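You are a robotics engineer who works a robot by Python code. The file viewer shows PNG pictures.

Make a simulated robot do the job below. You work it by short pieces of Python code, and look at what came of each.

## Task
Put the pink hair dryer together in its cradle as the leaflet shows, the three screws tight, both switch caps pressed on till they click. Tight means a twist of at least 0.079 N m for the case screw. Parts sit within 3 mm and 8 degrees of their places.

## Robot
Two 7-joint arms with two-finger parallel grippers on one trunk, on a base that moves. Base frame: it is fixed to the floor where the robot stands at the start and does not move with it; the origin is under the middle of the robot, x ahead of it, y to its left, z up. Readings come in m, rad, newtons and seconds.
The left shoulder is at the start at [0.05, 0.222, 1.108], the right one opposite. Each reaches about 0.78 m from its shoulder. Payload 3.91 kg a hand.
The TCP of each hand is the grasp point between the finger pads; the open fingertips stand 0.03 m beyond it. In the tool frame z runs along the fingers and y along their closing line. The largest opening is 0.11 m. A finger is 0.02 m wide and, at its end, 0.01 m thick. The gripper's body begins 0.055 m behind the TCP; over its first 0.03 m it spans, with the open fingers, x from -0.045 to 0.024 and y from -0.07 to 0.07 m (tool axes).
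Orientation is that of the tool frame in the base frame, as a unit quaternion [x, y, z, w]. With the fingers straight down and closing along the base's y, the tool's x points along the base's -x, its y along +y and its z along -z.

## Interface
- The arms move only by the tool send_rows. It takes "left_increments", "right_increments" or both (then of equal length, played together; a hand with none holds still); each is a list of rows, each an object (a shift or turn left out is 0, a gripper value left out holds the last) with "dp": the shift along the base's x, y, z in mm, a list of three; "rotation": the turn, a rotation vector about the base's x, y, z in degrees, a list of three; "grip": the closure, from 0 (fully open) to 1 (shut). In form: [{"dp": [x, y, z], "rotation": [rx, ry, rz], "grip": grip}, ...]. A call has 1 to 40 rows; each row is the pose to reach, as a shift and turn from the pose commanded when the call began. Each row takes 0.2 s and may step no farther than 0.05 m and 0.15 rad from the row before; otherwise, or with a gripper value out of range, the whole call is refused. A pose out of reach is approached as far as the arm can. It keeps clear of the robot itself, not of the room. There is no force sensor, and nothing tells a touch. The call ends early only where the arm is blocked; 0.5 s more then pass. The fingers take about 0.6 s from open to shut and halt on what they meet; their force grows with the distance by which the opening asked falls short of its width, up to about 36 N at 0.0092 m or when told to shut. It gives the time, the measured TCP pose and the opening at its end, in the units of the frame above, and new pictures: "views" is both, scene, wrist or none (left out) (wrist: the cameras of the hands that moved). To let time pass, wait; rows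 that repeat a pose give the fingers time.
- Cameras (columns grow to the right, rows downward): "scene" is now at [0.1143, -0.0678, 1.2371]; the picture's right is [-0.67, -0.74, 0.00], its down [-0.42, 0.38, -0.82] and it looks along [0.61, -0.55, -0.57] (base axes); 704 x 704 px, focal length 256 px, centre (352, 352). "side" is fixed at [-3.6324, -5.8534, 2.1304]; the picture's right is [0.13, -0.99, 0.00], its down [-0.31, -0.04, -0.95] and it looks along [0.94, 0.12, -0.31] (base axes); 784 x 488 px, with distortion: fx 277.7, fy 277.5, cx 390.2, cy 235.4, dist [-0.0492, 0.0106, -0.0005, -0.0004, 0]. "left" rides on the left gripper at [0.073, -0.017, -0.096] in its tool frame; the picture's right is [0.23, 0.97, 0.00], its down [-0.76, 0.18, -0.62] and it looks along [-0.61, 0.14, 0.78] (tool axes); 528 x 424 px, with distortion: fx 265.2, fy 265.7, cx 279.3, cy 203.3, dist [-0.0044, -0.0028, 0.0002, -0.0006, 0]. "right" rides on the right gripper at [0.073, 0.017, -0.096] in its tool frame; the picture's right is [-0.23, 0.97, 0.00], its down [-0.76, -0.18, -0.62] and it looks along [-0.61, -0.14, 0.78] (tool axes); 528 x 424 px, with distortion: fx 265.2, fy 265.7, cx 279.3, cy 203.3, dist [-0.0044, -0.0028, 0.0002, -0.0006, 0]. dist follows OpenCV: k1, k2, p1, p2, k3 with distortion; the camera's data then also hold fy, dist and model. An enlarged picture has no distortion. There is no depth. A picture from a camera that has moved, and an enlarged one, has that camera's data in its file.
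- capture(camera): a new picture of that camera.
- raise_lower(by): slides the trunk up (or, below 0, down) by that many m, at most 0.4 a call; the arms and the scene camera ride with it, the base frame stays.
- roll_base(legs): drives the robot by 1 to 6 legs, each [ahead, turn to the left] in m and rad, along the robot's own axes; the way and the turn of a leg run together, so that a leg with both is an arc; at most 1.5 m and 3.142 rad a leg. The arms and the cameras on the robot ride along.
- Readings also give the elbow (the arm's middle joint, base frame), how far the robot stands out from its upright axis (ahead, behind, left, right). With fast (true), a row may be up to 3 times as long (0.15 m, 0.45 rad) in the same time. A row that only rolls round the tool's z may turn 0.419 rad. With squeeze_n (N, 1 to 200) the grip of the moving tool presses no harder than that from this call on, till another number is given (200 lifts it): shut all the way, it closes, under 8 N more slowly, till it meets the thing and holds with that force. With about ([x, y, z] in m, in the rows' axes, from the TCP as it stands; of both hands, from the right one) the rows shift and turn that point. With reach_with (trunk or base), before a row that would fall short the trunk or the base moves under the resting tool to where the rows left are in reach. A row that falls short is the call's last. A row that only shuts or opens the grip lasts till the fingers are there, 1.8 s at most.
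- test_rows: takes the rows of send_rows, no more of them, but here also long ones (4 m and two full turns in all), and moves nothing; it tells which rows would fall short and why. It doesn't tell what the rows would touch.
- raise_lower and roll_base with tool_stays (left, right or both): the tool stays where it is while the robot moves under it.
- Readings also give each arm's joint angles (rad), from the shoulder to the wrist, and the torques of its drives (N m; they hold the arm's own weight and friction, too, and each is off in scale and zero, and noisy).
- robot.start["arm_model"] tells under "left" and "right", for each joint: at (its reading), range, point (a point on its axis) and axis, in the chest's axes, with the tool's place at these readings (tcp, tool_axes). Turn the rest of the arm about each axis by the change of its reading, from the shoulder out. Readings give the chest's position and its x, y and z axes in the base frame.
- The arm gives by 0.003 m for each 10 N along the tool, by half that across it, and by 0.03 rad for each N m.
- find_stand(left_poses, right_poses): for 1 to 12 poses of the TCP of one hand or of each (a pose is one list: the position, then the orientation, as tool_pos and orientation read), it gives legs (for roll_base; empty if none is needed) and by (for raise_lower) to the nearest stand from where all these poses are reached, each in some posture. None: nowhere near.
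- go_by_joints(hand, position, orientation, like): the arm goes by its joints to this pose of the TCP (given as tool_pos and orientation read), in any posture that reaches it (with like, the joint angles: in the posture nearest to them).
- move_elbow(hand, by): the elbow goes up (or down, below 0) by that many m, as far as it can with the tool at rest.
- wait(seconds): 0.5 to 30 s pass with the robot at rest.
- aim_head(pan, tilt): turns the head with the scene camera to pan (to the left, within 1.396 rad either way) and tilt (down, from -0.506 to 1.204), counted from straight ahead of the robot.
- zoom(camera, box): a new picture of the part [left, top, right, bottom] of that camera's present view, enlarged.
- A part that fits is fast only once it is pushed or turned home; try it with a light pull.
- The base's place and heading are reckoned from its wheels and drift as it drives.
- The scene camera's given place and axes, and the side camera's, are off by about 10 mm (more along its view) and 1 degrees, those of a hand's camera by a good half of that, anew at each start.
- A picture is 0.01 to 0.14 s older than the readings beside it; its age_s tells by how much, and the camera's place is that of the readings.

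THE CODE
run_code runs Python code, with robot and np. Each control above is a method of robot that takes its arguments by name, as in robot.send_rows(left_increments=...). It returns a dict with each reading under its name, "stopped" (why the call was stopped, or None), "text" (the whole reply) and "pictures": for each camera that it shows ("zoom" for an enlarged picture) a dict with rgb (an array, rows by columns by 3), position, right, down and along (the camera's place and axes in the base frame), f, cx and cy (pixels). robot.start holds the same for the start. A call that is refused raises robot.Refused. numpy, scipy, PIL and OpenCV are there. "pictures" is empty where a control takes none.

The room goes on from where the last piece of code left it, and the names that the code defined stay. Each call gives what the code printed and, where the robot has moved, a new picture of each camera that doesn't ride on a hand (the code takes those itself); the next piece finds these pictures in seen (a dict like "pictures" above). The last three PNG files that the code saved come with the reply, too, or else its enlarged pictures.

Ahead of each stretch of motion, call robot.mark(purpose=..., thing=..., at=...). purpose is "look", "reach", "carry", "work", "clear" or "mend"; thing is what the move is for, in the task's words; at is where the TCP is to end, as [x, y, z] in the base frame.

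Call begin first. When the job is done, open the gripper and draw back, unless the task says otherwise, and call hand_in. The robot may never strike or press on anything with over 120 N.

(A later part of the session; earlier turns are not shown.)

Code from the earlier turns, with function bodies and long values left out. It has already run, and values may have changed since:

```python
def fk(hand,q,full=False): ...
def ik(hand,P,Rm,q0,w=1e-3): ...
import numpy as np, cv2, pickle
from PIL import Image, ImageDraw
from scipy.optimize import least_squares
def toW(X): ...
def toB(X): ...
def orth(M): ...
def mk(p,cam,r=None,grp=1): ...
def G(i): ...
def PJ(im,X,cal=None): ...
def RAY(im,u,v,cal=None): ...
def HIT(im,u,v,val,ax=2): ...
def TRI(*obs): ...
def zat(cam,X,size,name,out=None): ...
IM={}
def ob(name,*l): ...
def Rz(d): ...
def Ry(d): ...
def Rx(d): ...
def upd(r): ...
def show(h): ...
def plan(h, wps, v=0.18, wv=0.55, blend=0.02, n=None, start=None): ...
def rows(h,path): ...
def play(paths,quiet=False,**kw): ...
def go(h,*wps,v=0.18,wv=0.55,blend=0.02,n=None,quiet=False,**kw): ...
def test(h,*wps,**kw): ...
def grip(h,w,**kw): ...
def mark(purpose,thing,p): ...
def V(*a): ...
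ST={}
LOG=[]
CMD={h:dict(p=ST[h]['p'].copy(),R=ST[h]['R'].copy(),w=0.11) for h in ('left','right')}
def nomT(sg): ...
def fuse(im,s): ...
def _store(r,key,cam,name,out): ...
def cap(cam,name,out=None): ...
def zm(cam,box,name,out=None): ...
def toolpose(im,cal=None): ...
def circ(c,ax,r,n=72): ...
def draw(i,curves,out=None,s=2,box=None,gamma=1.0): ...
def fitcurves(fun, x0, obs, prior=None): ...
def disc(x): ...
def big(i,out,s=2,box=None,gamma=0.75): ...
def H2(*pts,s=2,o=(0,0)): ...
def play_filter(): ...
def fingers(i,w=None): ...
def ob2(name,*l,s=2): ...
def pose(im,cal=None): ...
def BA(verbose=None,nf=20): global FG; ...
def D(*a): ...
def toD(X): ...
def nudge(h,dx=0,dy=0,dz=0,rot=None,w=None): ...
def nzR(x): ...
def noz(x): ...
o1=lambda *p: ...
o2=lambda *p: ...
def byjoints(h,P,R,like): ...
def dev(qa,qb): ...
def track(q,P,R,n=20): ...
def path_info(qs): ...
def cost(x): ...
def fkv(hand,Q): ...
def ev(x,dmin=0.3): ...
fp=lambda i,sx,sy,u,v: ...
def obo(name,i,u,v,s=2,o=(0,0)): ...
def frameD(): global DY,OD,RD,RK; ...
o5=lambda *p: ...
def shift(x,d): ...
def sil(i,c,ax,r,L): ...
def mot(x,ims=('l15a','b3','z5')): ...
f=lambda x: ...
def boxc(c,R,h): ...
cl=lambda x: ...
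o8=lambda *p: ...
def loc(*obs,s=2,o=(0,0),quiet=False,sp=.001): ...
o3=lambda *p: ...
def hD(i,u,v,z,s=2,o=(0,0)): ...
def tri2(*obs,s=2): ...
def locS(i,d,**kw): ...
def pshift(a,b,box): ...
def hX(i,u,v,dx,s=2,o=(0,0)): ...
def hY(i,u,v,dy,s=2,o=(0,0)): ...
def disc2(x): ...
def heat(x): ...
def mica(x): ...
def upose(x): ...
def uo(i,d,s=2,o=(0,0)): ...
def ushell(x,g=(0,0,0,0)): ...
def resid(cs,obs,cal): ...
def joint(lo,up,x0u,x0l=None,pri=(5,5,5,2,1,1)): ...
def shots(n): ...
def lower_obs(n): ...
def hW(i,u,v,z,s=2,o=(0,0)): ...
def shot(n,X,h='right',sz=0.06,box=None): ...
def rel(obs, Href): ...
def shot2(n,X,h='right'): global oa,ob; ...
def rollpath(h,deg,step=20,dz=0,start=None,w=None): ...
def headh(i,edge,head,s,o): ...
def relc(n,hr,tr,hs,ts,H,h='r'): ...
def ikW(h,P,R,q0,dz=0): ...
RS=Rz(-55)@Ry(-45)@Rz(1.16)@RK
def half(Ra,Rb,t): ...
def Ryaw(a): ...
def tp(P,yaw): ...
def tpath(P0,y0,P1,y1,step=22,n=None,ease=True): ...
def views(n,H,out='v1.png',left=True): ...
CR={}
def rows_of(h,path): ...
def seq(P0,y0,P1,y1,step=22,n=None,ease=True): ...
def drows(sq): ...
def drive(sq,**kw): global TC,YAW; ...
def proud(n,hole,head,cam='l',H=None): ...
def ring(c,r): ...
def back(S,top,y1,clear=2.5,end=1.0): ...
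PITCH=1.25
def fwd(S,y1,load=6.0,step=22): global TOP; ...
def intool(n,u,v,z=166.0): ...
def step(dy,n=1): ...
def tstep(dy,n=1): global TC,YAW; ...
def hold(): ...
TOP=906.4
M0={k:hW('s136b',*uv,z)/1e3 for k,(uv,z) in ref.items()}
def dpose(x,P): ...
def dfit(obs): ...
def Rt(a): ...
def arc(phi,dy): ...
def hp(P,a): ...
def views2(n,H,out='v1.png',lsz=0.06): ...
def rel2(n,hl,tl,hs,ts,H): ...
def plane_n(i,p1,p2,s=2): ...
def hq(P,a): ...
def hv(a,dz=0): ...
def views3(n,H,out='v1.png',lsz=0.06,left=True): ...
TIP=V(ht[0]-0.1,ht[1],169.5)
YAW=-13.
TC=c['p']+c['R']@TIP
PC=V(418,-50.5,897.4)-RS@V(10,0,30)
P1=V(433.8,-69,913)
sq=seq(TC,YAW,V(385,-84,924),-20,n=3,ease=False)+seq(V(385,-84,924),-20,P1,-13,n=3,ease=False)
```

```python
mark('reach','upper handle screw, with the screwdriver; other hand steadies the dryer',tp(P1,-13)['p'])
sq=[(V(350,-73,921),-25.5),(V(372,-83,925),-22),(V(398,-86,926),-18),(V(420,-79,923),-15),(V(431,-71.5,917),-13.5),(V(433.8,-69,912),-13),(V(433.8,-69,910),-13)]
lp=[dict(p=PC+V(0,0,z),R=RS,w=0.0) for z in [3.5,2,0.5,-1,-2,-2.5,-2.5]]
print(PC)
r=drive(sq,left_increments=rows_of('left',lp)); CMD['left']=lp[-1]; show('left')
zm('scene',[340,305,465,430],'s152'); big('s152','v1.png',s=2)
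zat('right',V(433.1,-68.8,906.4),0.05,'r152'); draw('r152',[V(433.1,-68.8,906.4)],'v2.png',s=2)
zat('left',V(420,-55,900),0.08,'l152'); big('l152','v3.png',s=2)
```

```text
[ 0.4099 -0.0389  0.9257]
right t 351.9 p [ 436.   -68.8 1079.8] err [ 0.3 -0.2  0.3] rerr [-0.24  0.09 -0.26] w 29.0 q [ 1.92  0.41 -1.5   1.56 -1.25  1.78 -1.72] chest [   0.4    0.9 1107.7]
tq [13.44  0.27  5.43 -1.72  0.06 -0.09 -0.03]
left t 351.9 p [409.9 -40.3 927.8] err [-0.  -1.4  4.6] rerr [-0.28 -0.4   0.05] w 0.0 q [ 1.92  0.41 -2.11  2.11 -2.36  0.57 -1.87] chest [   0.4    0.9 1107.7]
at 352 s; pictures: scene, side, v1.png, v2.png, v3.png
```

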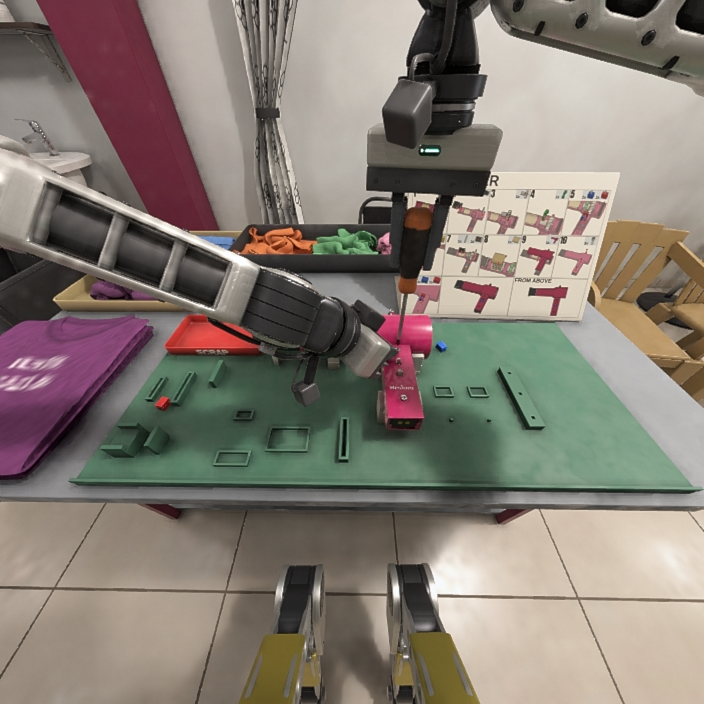

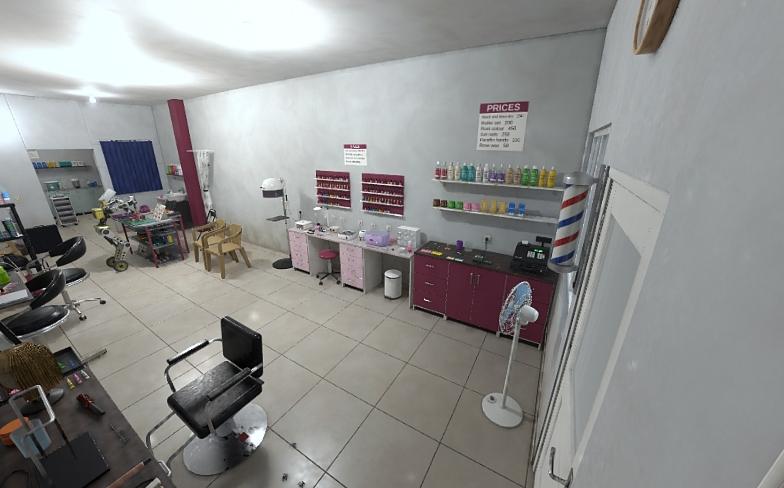

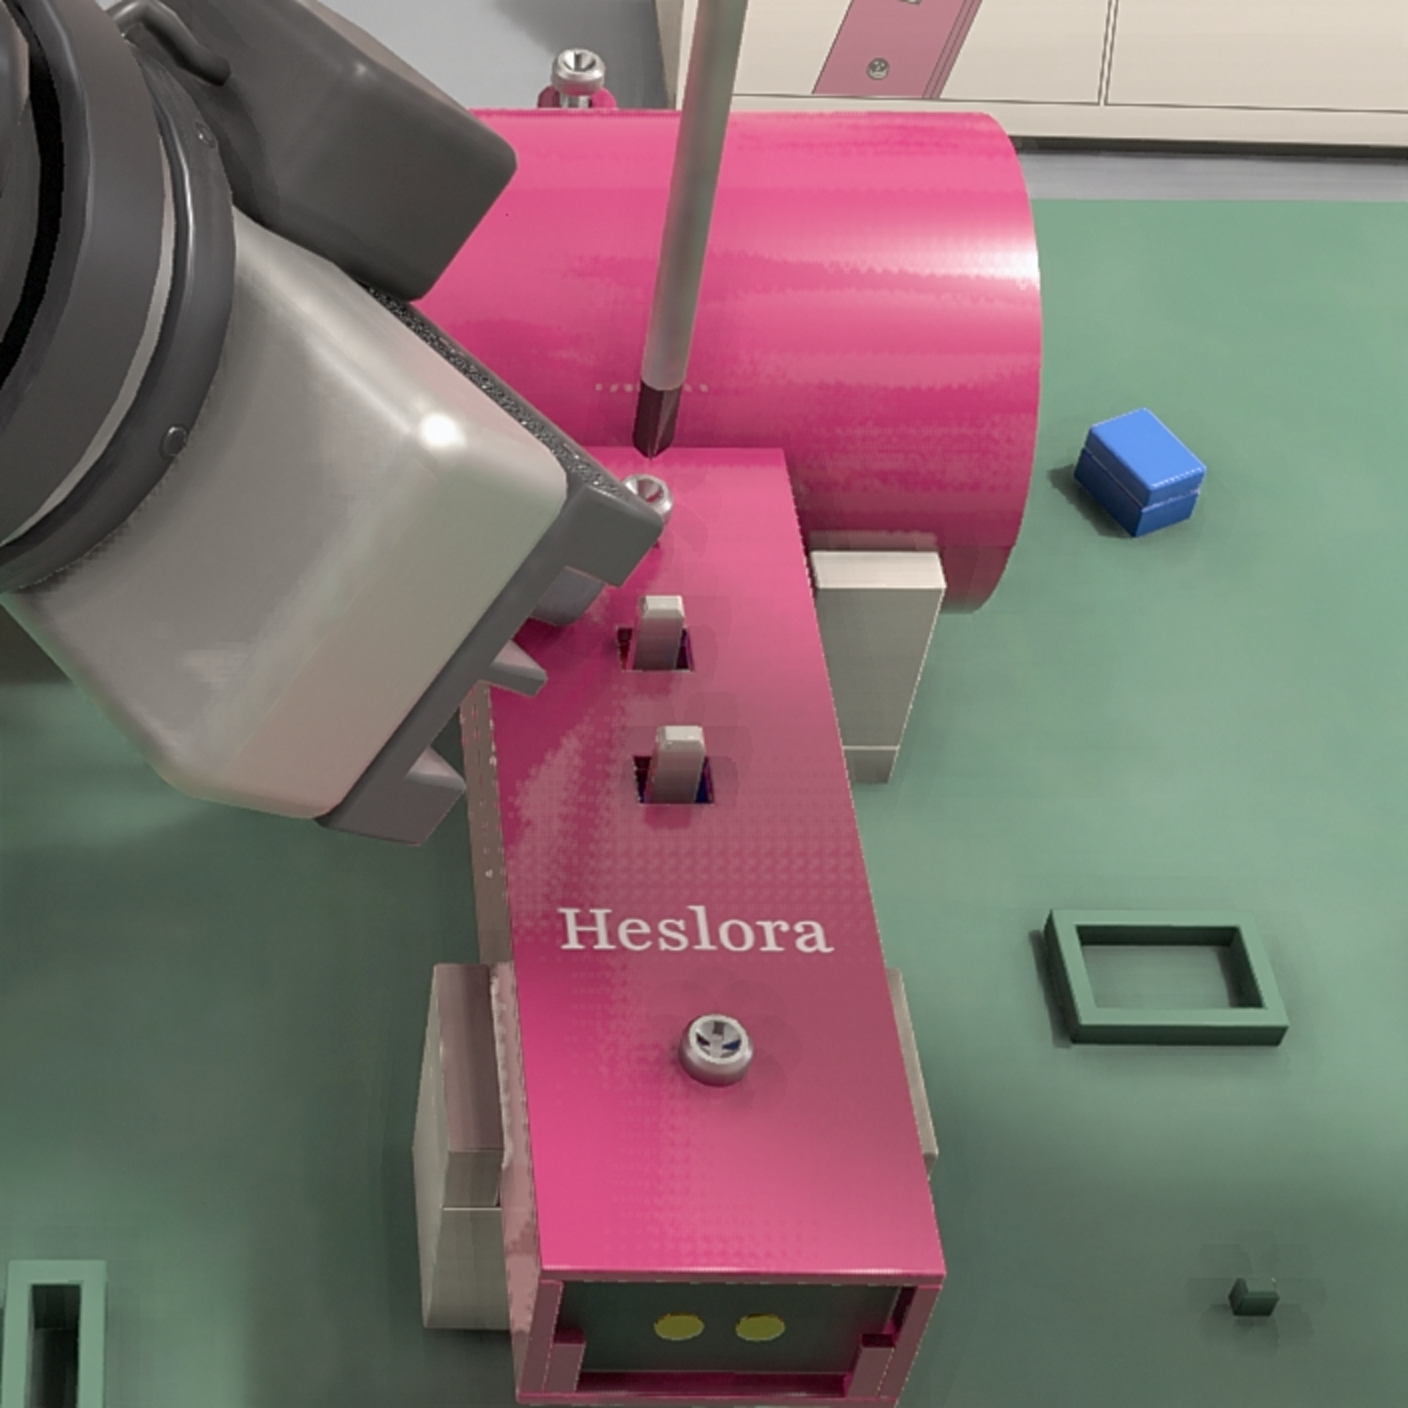

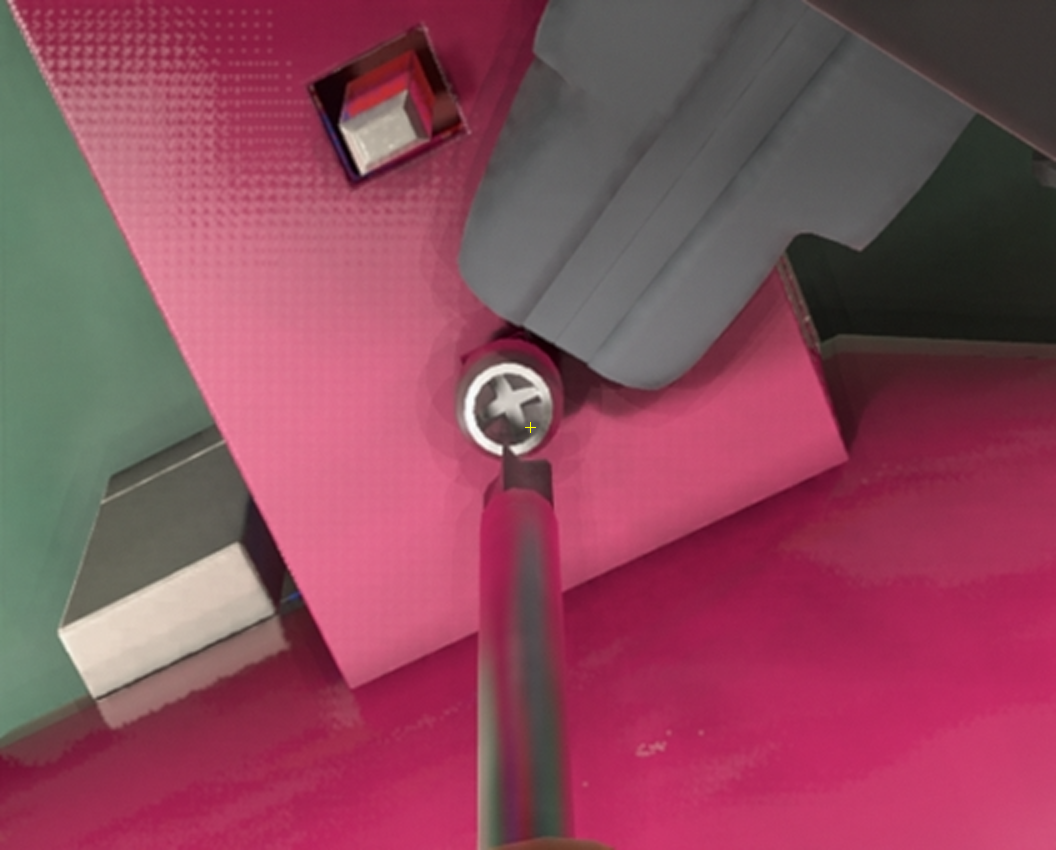

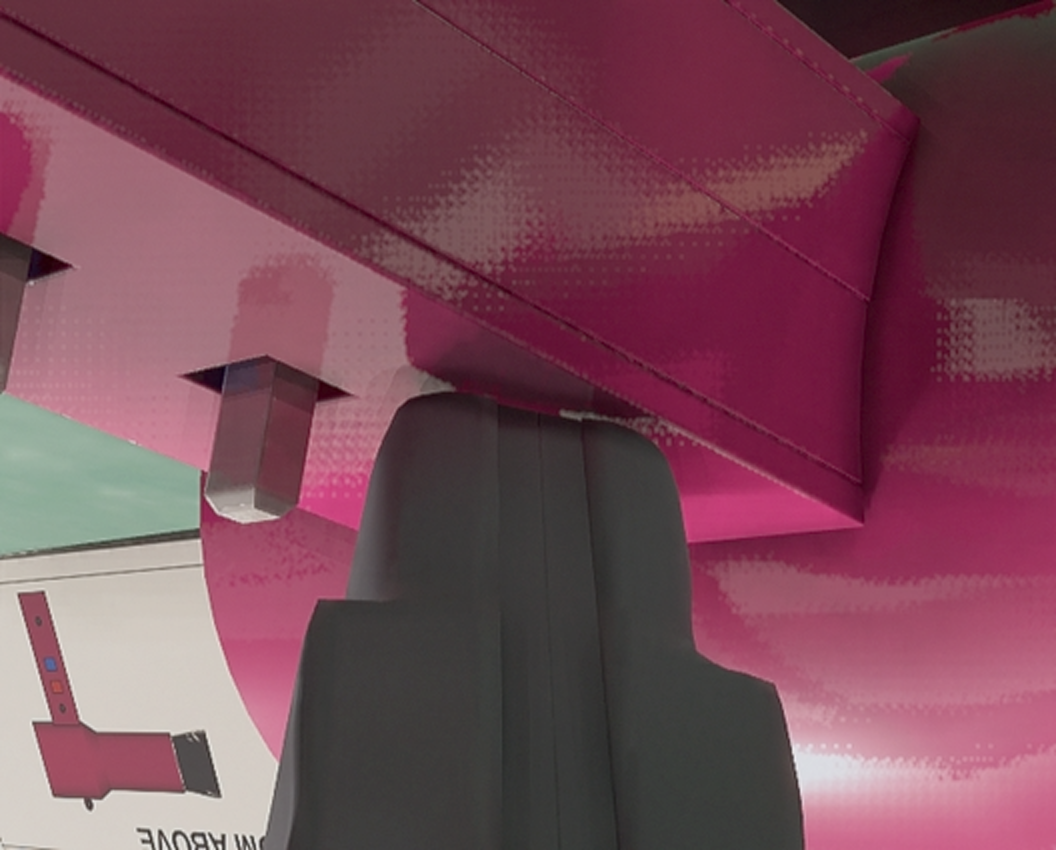

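```python
def reld(H,obs):
    # obs: (img,(u,v) of head,(u,v) of tip) at s=2
    H=np.array(H)/1e3
    def f(d): return np.concatenate([(PJ(i,np.atleast_2d(H+d/1e3))[0]-PJ(i,np.atleast_2d(H))[0])-(np.array(t)-np.array(h))/2 for i,h,t in obs])
    q=least_squares(f,np.zeros(3)); print('tip-head',q.x.round(2),'res',q.fun.round(1)); return q.x
print(hW('s152',648,491,906.4),hW('r152',508,408,906.4))
reld((433.1,-68.8,906.4),[('s152',(648,491),(651,457)),('r152',(508,408),(514,452))])
tipm=ST['right']['p']+ST['right']['R']@TIP; print(tipm*1e3, PJ('r152',np.atleast_2d(tipm))*2, PJ('s152',np.atleast_2d(tipm))*2)
draw('r152',[tipm],'v2.png',s=8,box=[205,165,310,270],gamma=0.7)
draw('s152',[tipm],'v1.png',s=8,box=[280,180,370,280],gamma=0.7)
```

```text
[432.117  -69.9566 906.4   ] [430.9558 -69.7749 906.4   ]
tip-head [ 2.09 -0.4   4.9 ] res [ 1.   0.1  0.5 -0.1]
[433.7663 -69.9346 910.3065] [[520.8305 454.3019]] [[649.1374 463.5772]]
at 352 s; pictures: v2.png, v1.png
```

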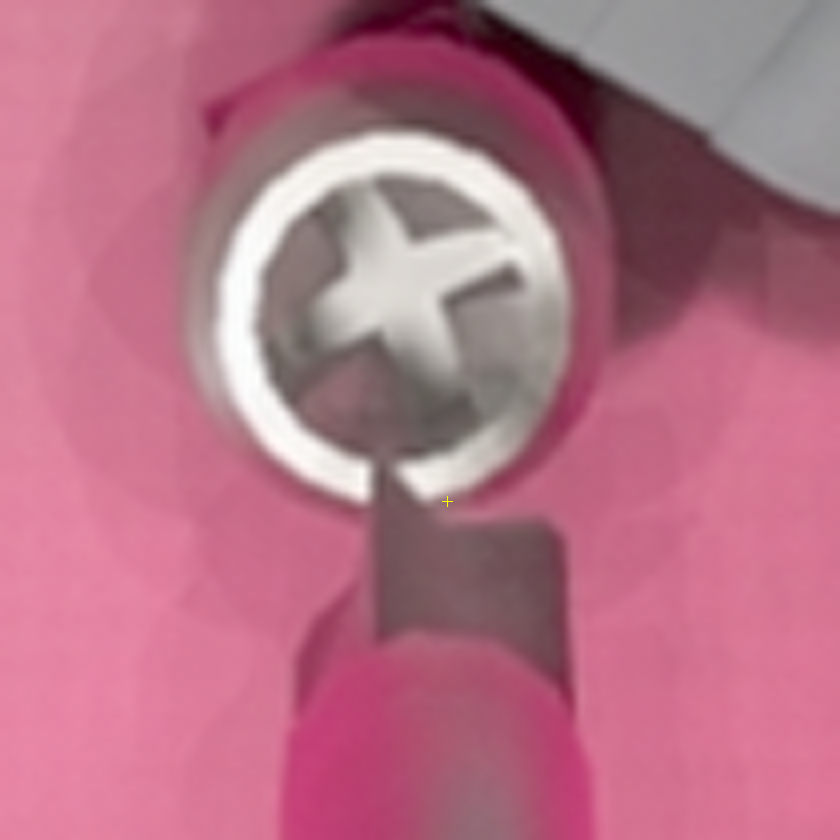

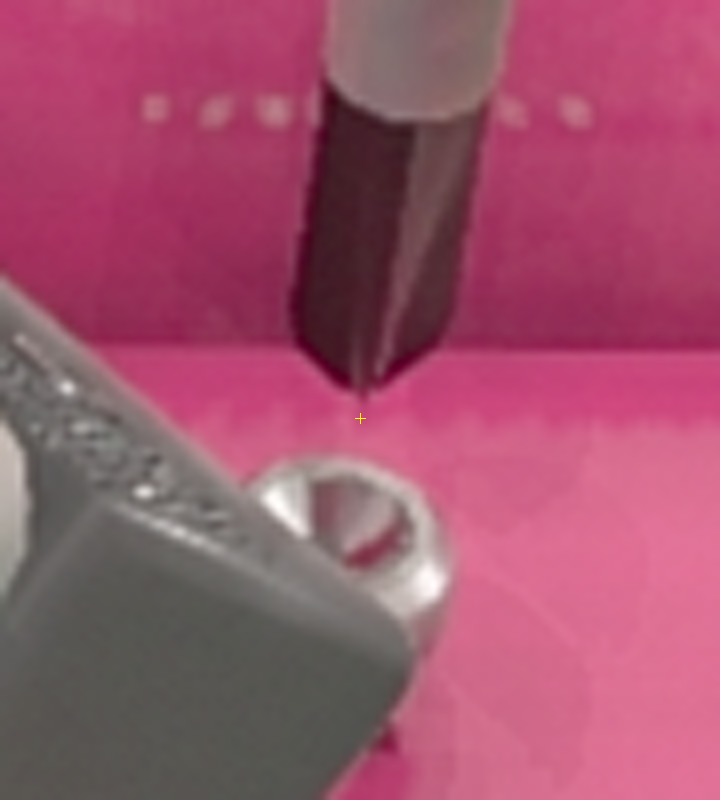

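```python
d=reld((432.1,-70,906.4),[('s152',(648,491),(662,381)),('r152',(508,408),(518,524))])
for v in [452,460,467,474]:
    reld((432.1,-70,906.4),[('s152',(648,491),(651,457)),('r152',(508,408),(516,v))])
print(CR.keys())
print([k for k in IM if k[1:4] in ('147','148','149','150')])
```

```text
tip-head [ 3.52 -0.67 18.64] res [ 1.7  0.1  0.9 -0.3]
tip-head [ 2.19 -0.29  4.81] res [ 0.5  0.   0.3 -0.1]
tip-head [ 2.98 -0.63  4.02] res [ 1.   0.1  0.5 -0.2]
tip-head [ 3.68 -0.93  3.32] res [ 1.4  0.1  0.8 -0.2]
tip-head [ 4.38 -1.23  2.62] res [ 1.8  0.1  1.  -0.3]
dict_keys(['l126', 's126', 'r126', 'l127', 's127', 'r127', 'l128', 's128', 'r128', 'l129', 's129', 'r129', 'l130', 's130', 'r130', 'l131', 's131', 'r131', 'l132', 's132', 'r132', 'l133', 's133', 'r133', 'l134', 's134', 'r134', 'l135', 's135', 'r135', 'l136', 's136', 'r136', 'l137', 's137', 'r137', 'l138', 's138', 'r138', 'l143', 's143', 'l144', 's144', 'l145', 's145', 'l146', 's146', 'r146', 'l147', 's147', 'r147', 'l148', 's148', 'r148', 'l149', 's149', 'r149'])
['l147', 's147', 'r147', 'l148', 's148', 'r148', 'l149', 's149', 'r149', 's150b', 'L150', 'r150']
at 352 s; pictures: none, as the robot has not moved
```

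```python
print(IM['r152'].keys())
T=[]
for k in ['r136','r146','r148','r152']:
    p,R=toolpose(k)
    t=p+R@TIP; j=p+R@(TIP-V(0,0,14.8))
    u,v=PJ(k,np.atleast_2d(t))[0]; print(k,u,v,IM[k]['f'],IM[k]['rgb'].shape)
    b=[int(u)-35,int(v)-45,int(u)+35,int(v)+75]
    T.append(draw(k,[t,j],None,s=5,box=b,gamma=0.65))
Image.fromarray(np.hstack(T)).save('v1.png')
```

```text
dict_keys(['rgb', 'pos', 'R', 'f', 'fy', 'cx', 'cy', 'dist', 'cam', 'grp', 'stop', 'dpose', 'w', 'cmd'])
r136 257.71404324389397 208.97779205243307 1584.3 (425, 528, 3)
r146 263.9140432438935 196.57779205243241 1584.3 (425, 528, 3)
r148 269.51404324389375 214.5777920524339 1584.3 (425, 528, 3)
r152 257.6394328599076 229.62812556818437 1588.2 (425, 528, 3)
at 352 s; pictures: v1.png
```

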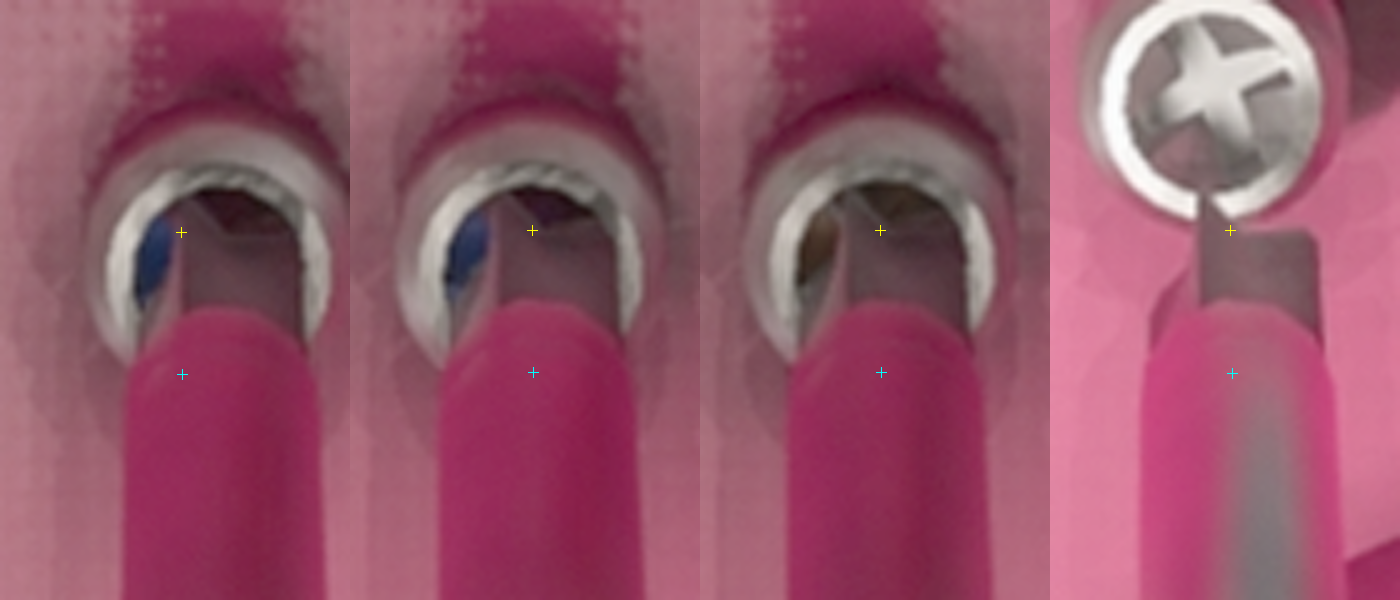

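```python
S1=V(431.0,-69.0,906.4)
mark('work','upper handle screw',tp(V(431,-69,900),-13)['p'])
r=drive([(V(431.0,-69.0,909.3),-13),(V(431.0,-69.0,907.5),-13),(V(431.0,-69.0,906.0),-13)])
views3('153',V(432,-70,906.4)*1e3,left=False)
zm('scene',[340,305,465,430],'s153b')
```

```text
right t 352.7 p [ 433.1  -68.9 1076.7] err [ 0.1 -0.3  1.2] rerr [-0.24  0.09 -0.26] w 29.0 q [ 1.91  0.42 -1.5   1.58 -1.25  1.78 -1.71] chest [   0.4    0.9 1107.7]
tq [13.33 -0.31  5.52 -1.64  0.04 -0.1   0.  ]
at 353 s; pictures: scene, side, v1.png
```

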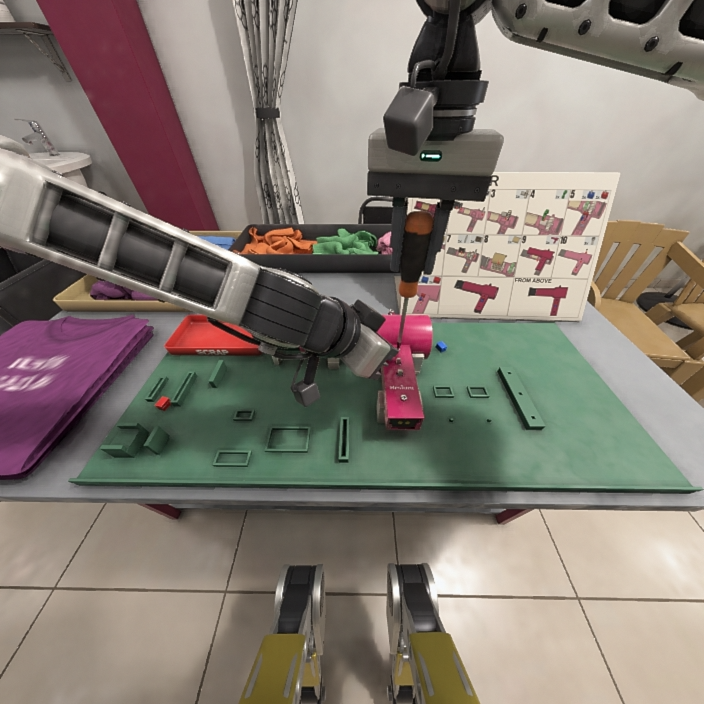

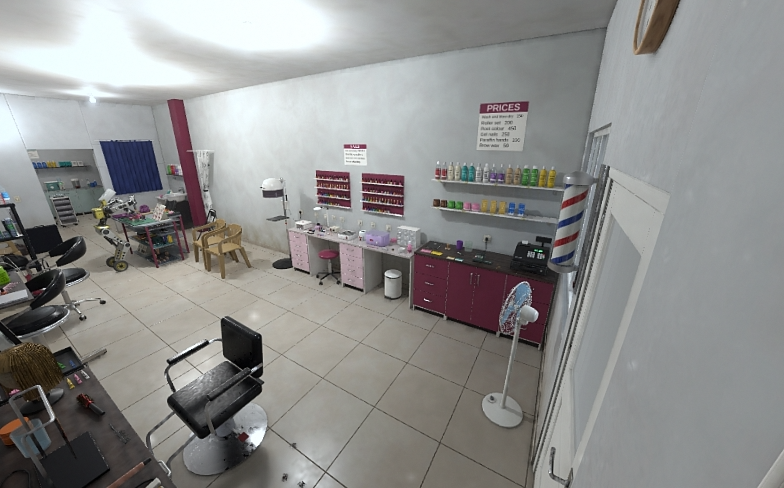

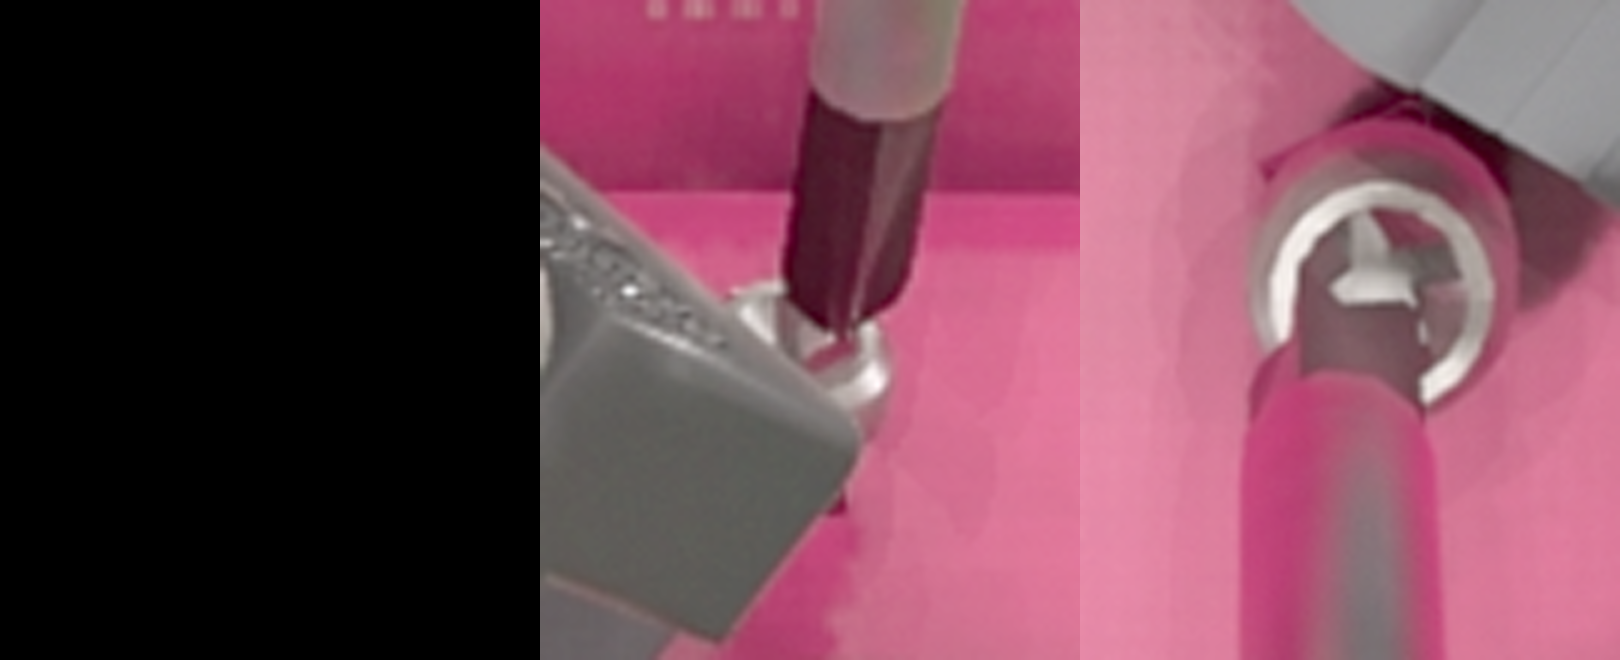

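```python
S1=V(431.5,-68.0,906.4)
r=drive([(V(431.5,-67.8,905.8),-13),(V(431.5,-67.8,904),-13),(V(431.5,-67.9,902),-13),(V(431.5,-68,900.4),-13)])
views3('154',V(432,-70,906.4)*1e3,left=False)
```

```text
right t 353.8 p [ 433.5  -70.  1072.4] err [ 0.  -2.4  2.5] rerr [-0.25  0.21 -0.26] w 29.0 q [ 1.9   0.41 -1.5   1.57 -1.26  1.77 -1.71] chest [   0.1    0.9 1107.8]
tq [12.   -0.58  4.58 -1.71 -0.06 -0.14 -0.07]
at 354 s; pictures: scene, side, v1.png
```

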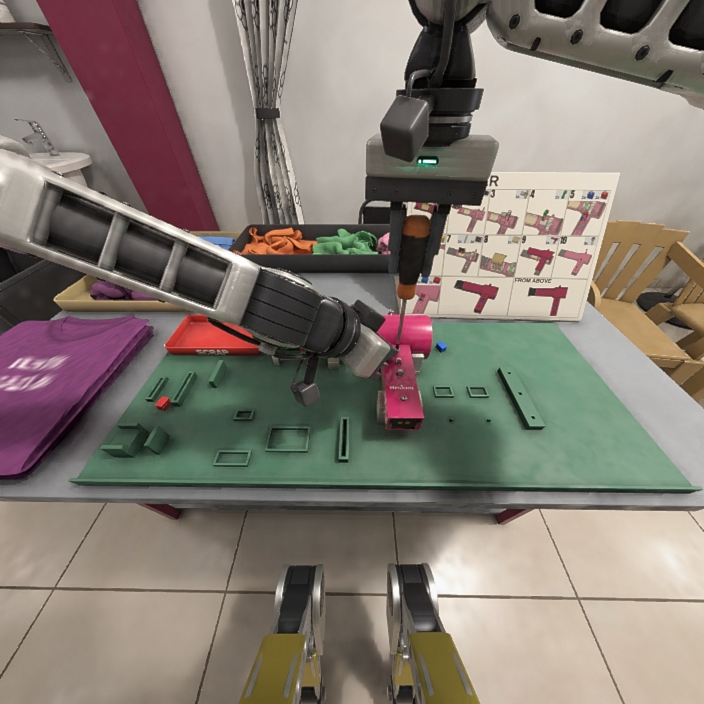

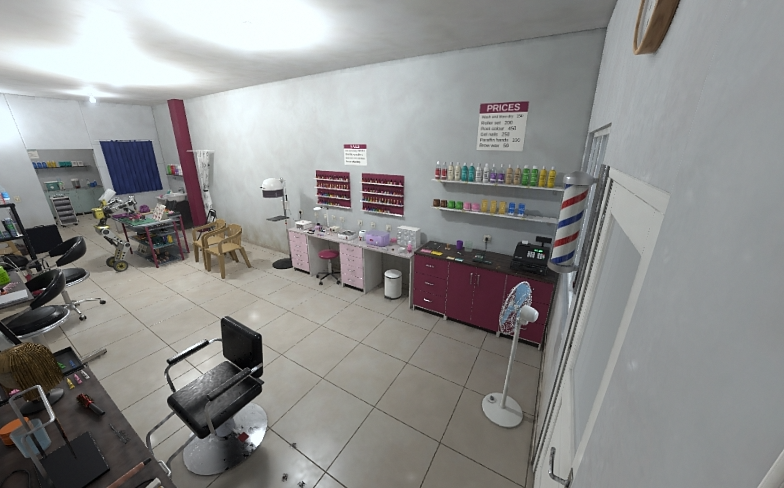

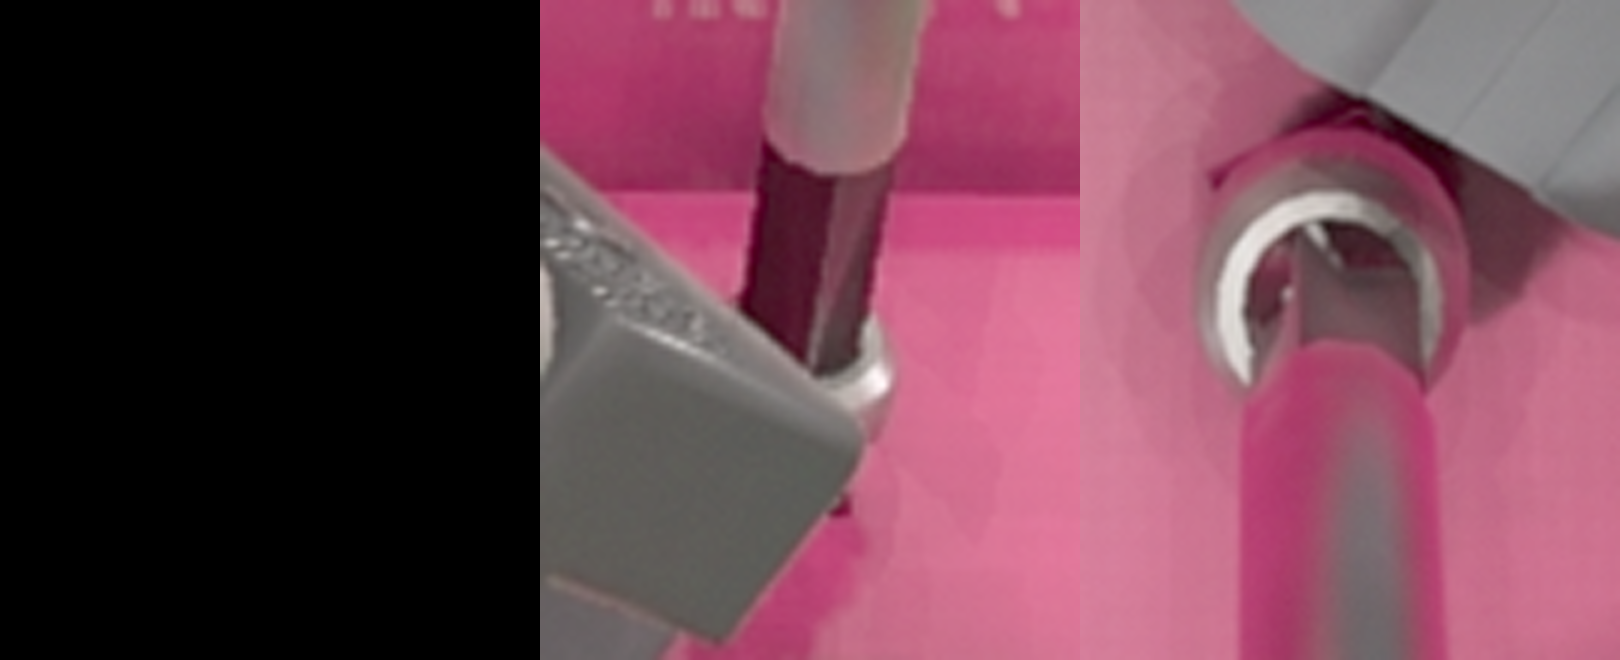

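```python
print(robot.start['arm_model']['right']['range'])
print(ST['right']['q'])
for t in LOG[-75:]:
    import re
    m=re.findall(r'joint[^\n]*',t)
print(LOG[-1][:1500])
```

```text
[[-1.15192, 2.96706], [-0.40143, 2.56563], [-2.56563, 2.56563], [0.03491, 2.51327], [-2.86234, 2.86234], [-2.00713, 2.00713], [-3.00197, 3.00197]]
[ 1.902  0.414 -1.504  1.574 -1.258  1.77  -1.71 ]
time_s: 353.8
left_tool_pos: [0.5301, -0.541, 0.9278]
left_orientation: [0.579, 0.718, -0.241, 0.302]
left_width: 0.0
left_joint angles: [1.923, 0.408, -2.112, 2.108, -2.363, 0.571, -1.871]
left_joint torques: [8.54, -0.28, 3.0, -0.11, 0.12, 0.02, -0.05]
left_elbow: [0.5838, -0.169, 1.1928]
right_tool_pos: [0.5405, -0.5777, 1.0724]
right_orientation: [0.309, 0.951, -0.002, -0.002]
right_width: 0.029
right_joint angles: [1.902, 0.414, -1.504, 1.574, -1.258, 1.77, -1.71]
right_joint torques: [12.0, -0.58, 4.58, -1.71, -0.06, -0.14, -0.07]
right_elbow: [0.3327, -0.7641, 1.1978]
right joints allow a turn about the tool's z of: [5.236, -1.222]
trunk travel left (down, up): [-0.35, 0.132]
robot x, y, heading: [0.1716, -0.3424, -0.395]
stands out: [0.481, 0.293, 0.392, 0.384]
chest position: [0.168, -0.3451, 1.1078]
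chest axes: [[0.9227, -0.3855, 0.0005], [0.3855, 0.9227, 0.0001], [-0.0005, 0.0001, 1.0]]
head pan, tilt: [0.0, 0.801]
at 354 s; pictures: none, as the robot has not moved
```

```python
def turn(S,y1,step=22):
    global TOP
    dz=PITCH*(YAW-y1)/360
    sq=seq(TC,YAW,np.r_[S[:2],TC[2]-dz/1e3],y1,step=step)
    t=robot.test_rows(right_increments=drows(sq))['text']
    if 'every row' not in t: print(t); return None
    r=drive(sq); TOP-=dz; return r
S1=V(431.5,-68.4,906.4)
r=turn(S1,-308); SUM1=295
print(TOP,(ST['right']['p']+ST['right']['R']@TIP)*1e3)
views3('155',V(432,-70,TOP)*1e3,left=False)
```

```text
right t 357.5 p [ 431.1  -66.5 1071.3] err [-0.8 -0.1  2.4] rerr [ 0.07 -0.09 -0.29] w 29.0 q [ 2.55  0.15 -2.42  1.59 -0.52  1.21  3.02] chest [  -0.4    0.6 1108.5]
tq [ 9.88  0.75  1.79 -3.45  0.12 -0.2  -0.01]
905.3756944444444 [430.9249 -68.2715 901.7972]
at 357 s; pictures: scene, side, v1.png
```

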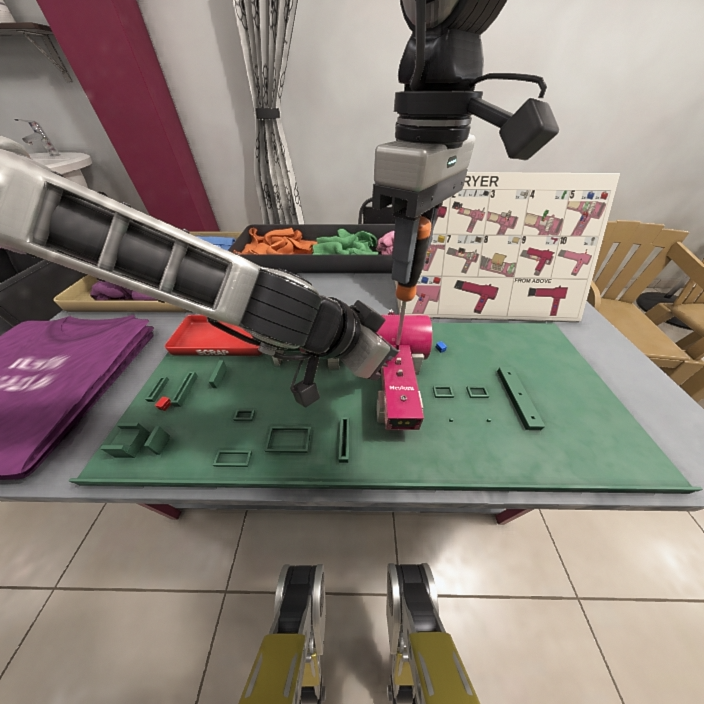

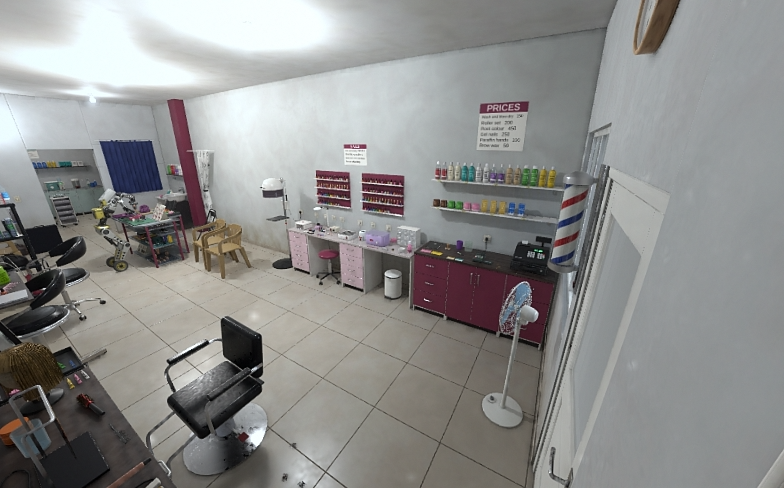

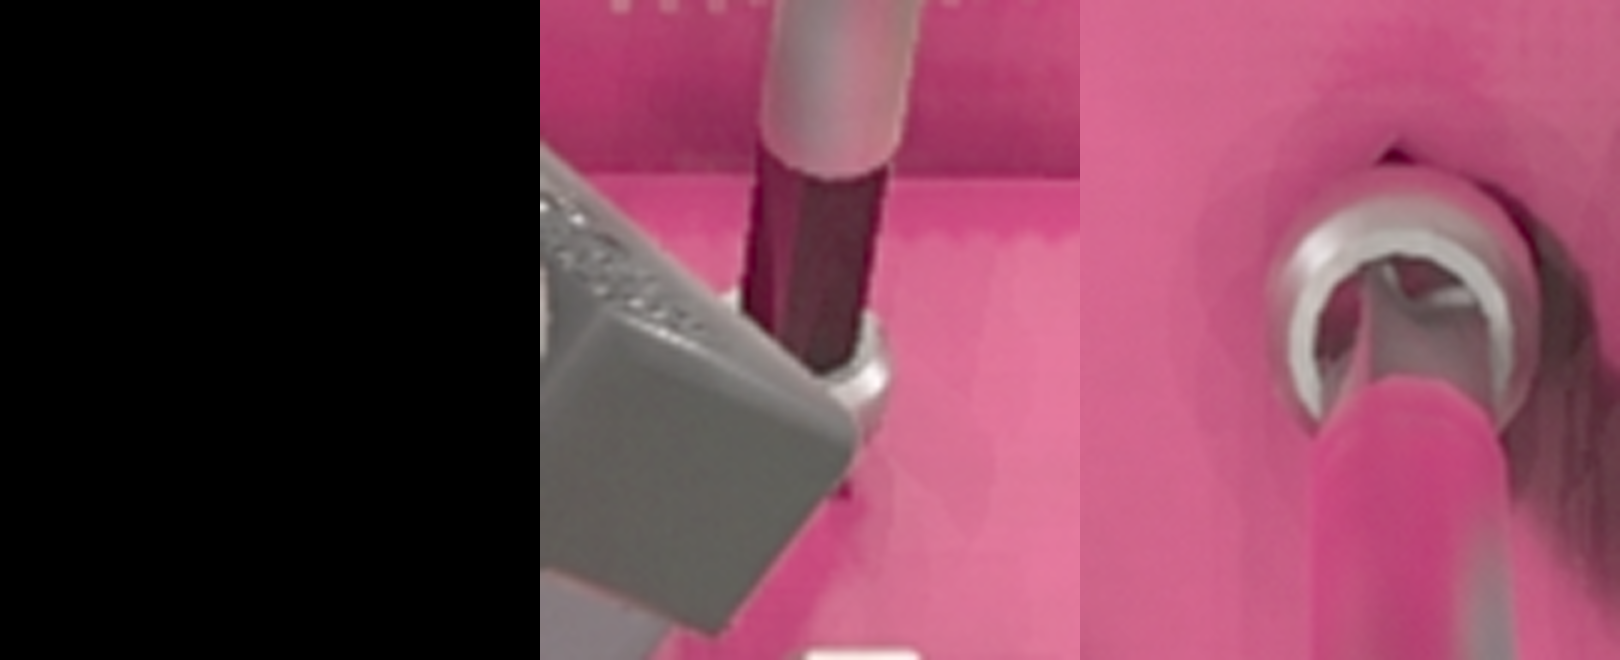

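```python
S1=V(431.3,-68.7,906.4)
r=back(S1,TOP,57)
print(TOP,(ST['right']['p']+ST['right']['R']@TIP)*1e3)
views3('156',V(432,-70,TOP)*1e3,left=False)
```

```text
right t 361.9 p [ 431.6  -67.2 1077.6] err [ 0.  -0.5  1.7] rerr [0.25 0.06 0.08] w 29.0 q [ 1.88  0.41 -1.46  1.58 -1.28  1.8  -2.92] chest [  -0.     1.4 1107.7]
tq [13.38  0.09  5.42 -1.49  0.05 -0.09  0.  ]
905.3756944444444 [431.156  -68.4356 908.0934]
at 362 s; pictures: scene, side, v1.png
```

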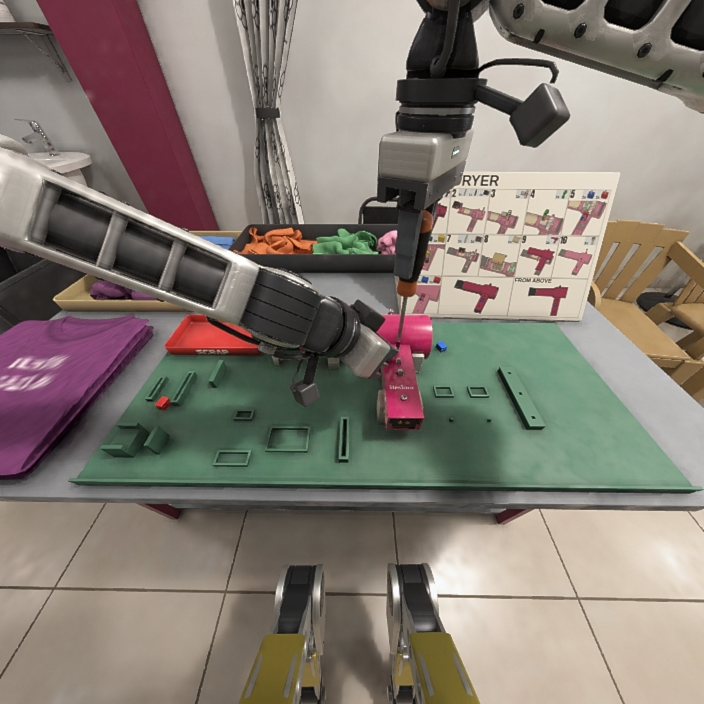

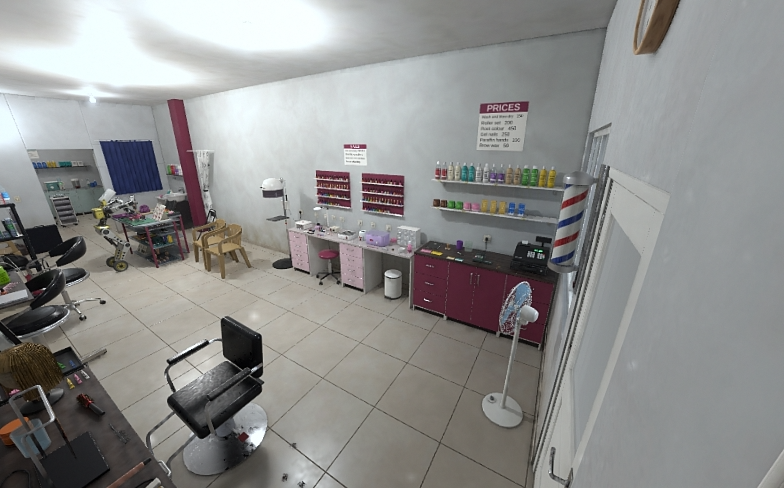

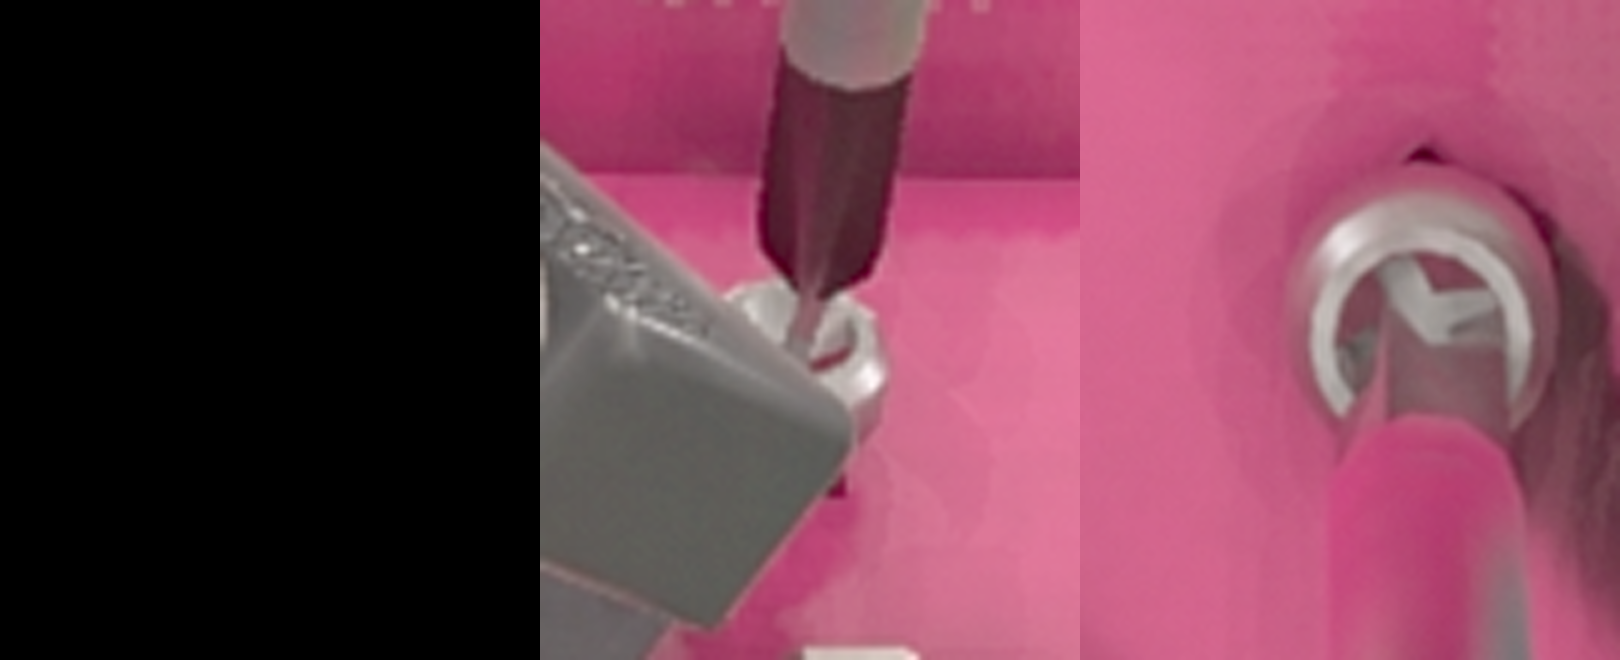

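```python
r=fwd(S1,-308); SUM1+=365
print(TOP,(ST['right']['p']+ST['right']['R']@TIP)*1e3)
views3('157',V(432,-70,TOP)*1e3,left=False)
```

```text
right t 366.7 p [ 431.1  -67.1 1069.5] err [-0.6 -0.3  1.9] rerr [ 0.21 -0.27 -0.18] w 29.0 q [ 2.55  0.16 -2.42  1.6  -0.52  1.21  3.02] chest [   0.3    0.8 1107.9]
tq [ 9.94  0.77  1.85 -3.64  0.18  0.04 -0.01]
904.1083333333333 [431.4766 -68.4005 899.9938]
at 367 s; pictures: scene, side, v1.png
```

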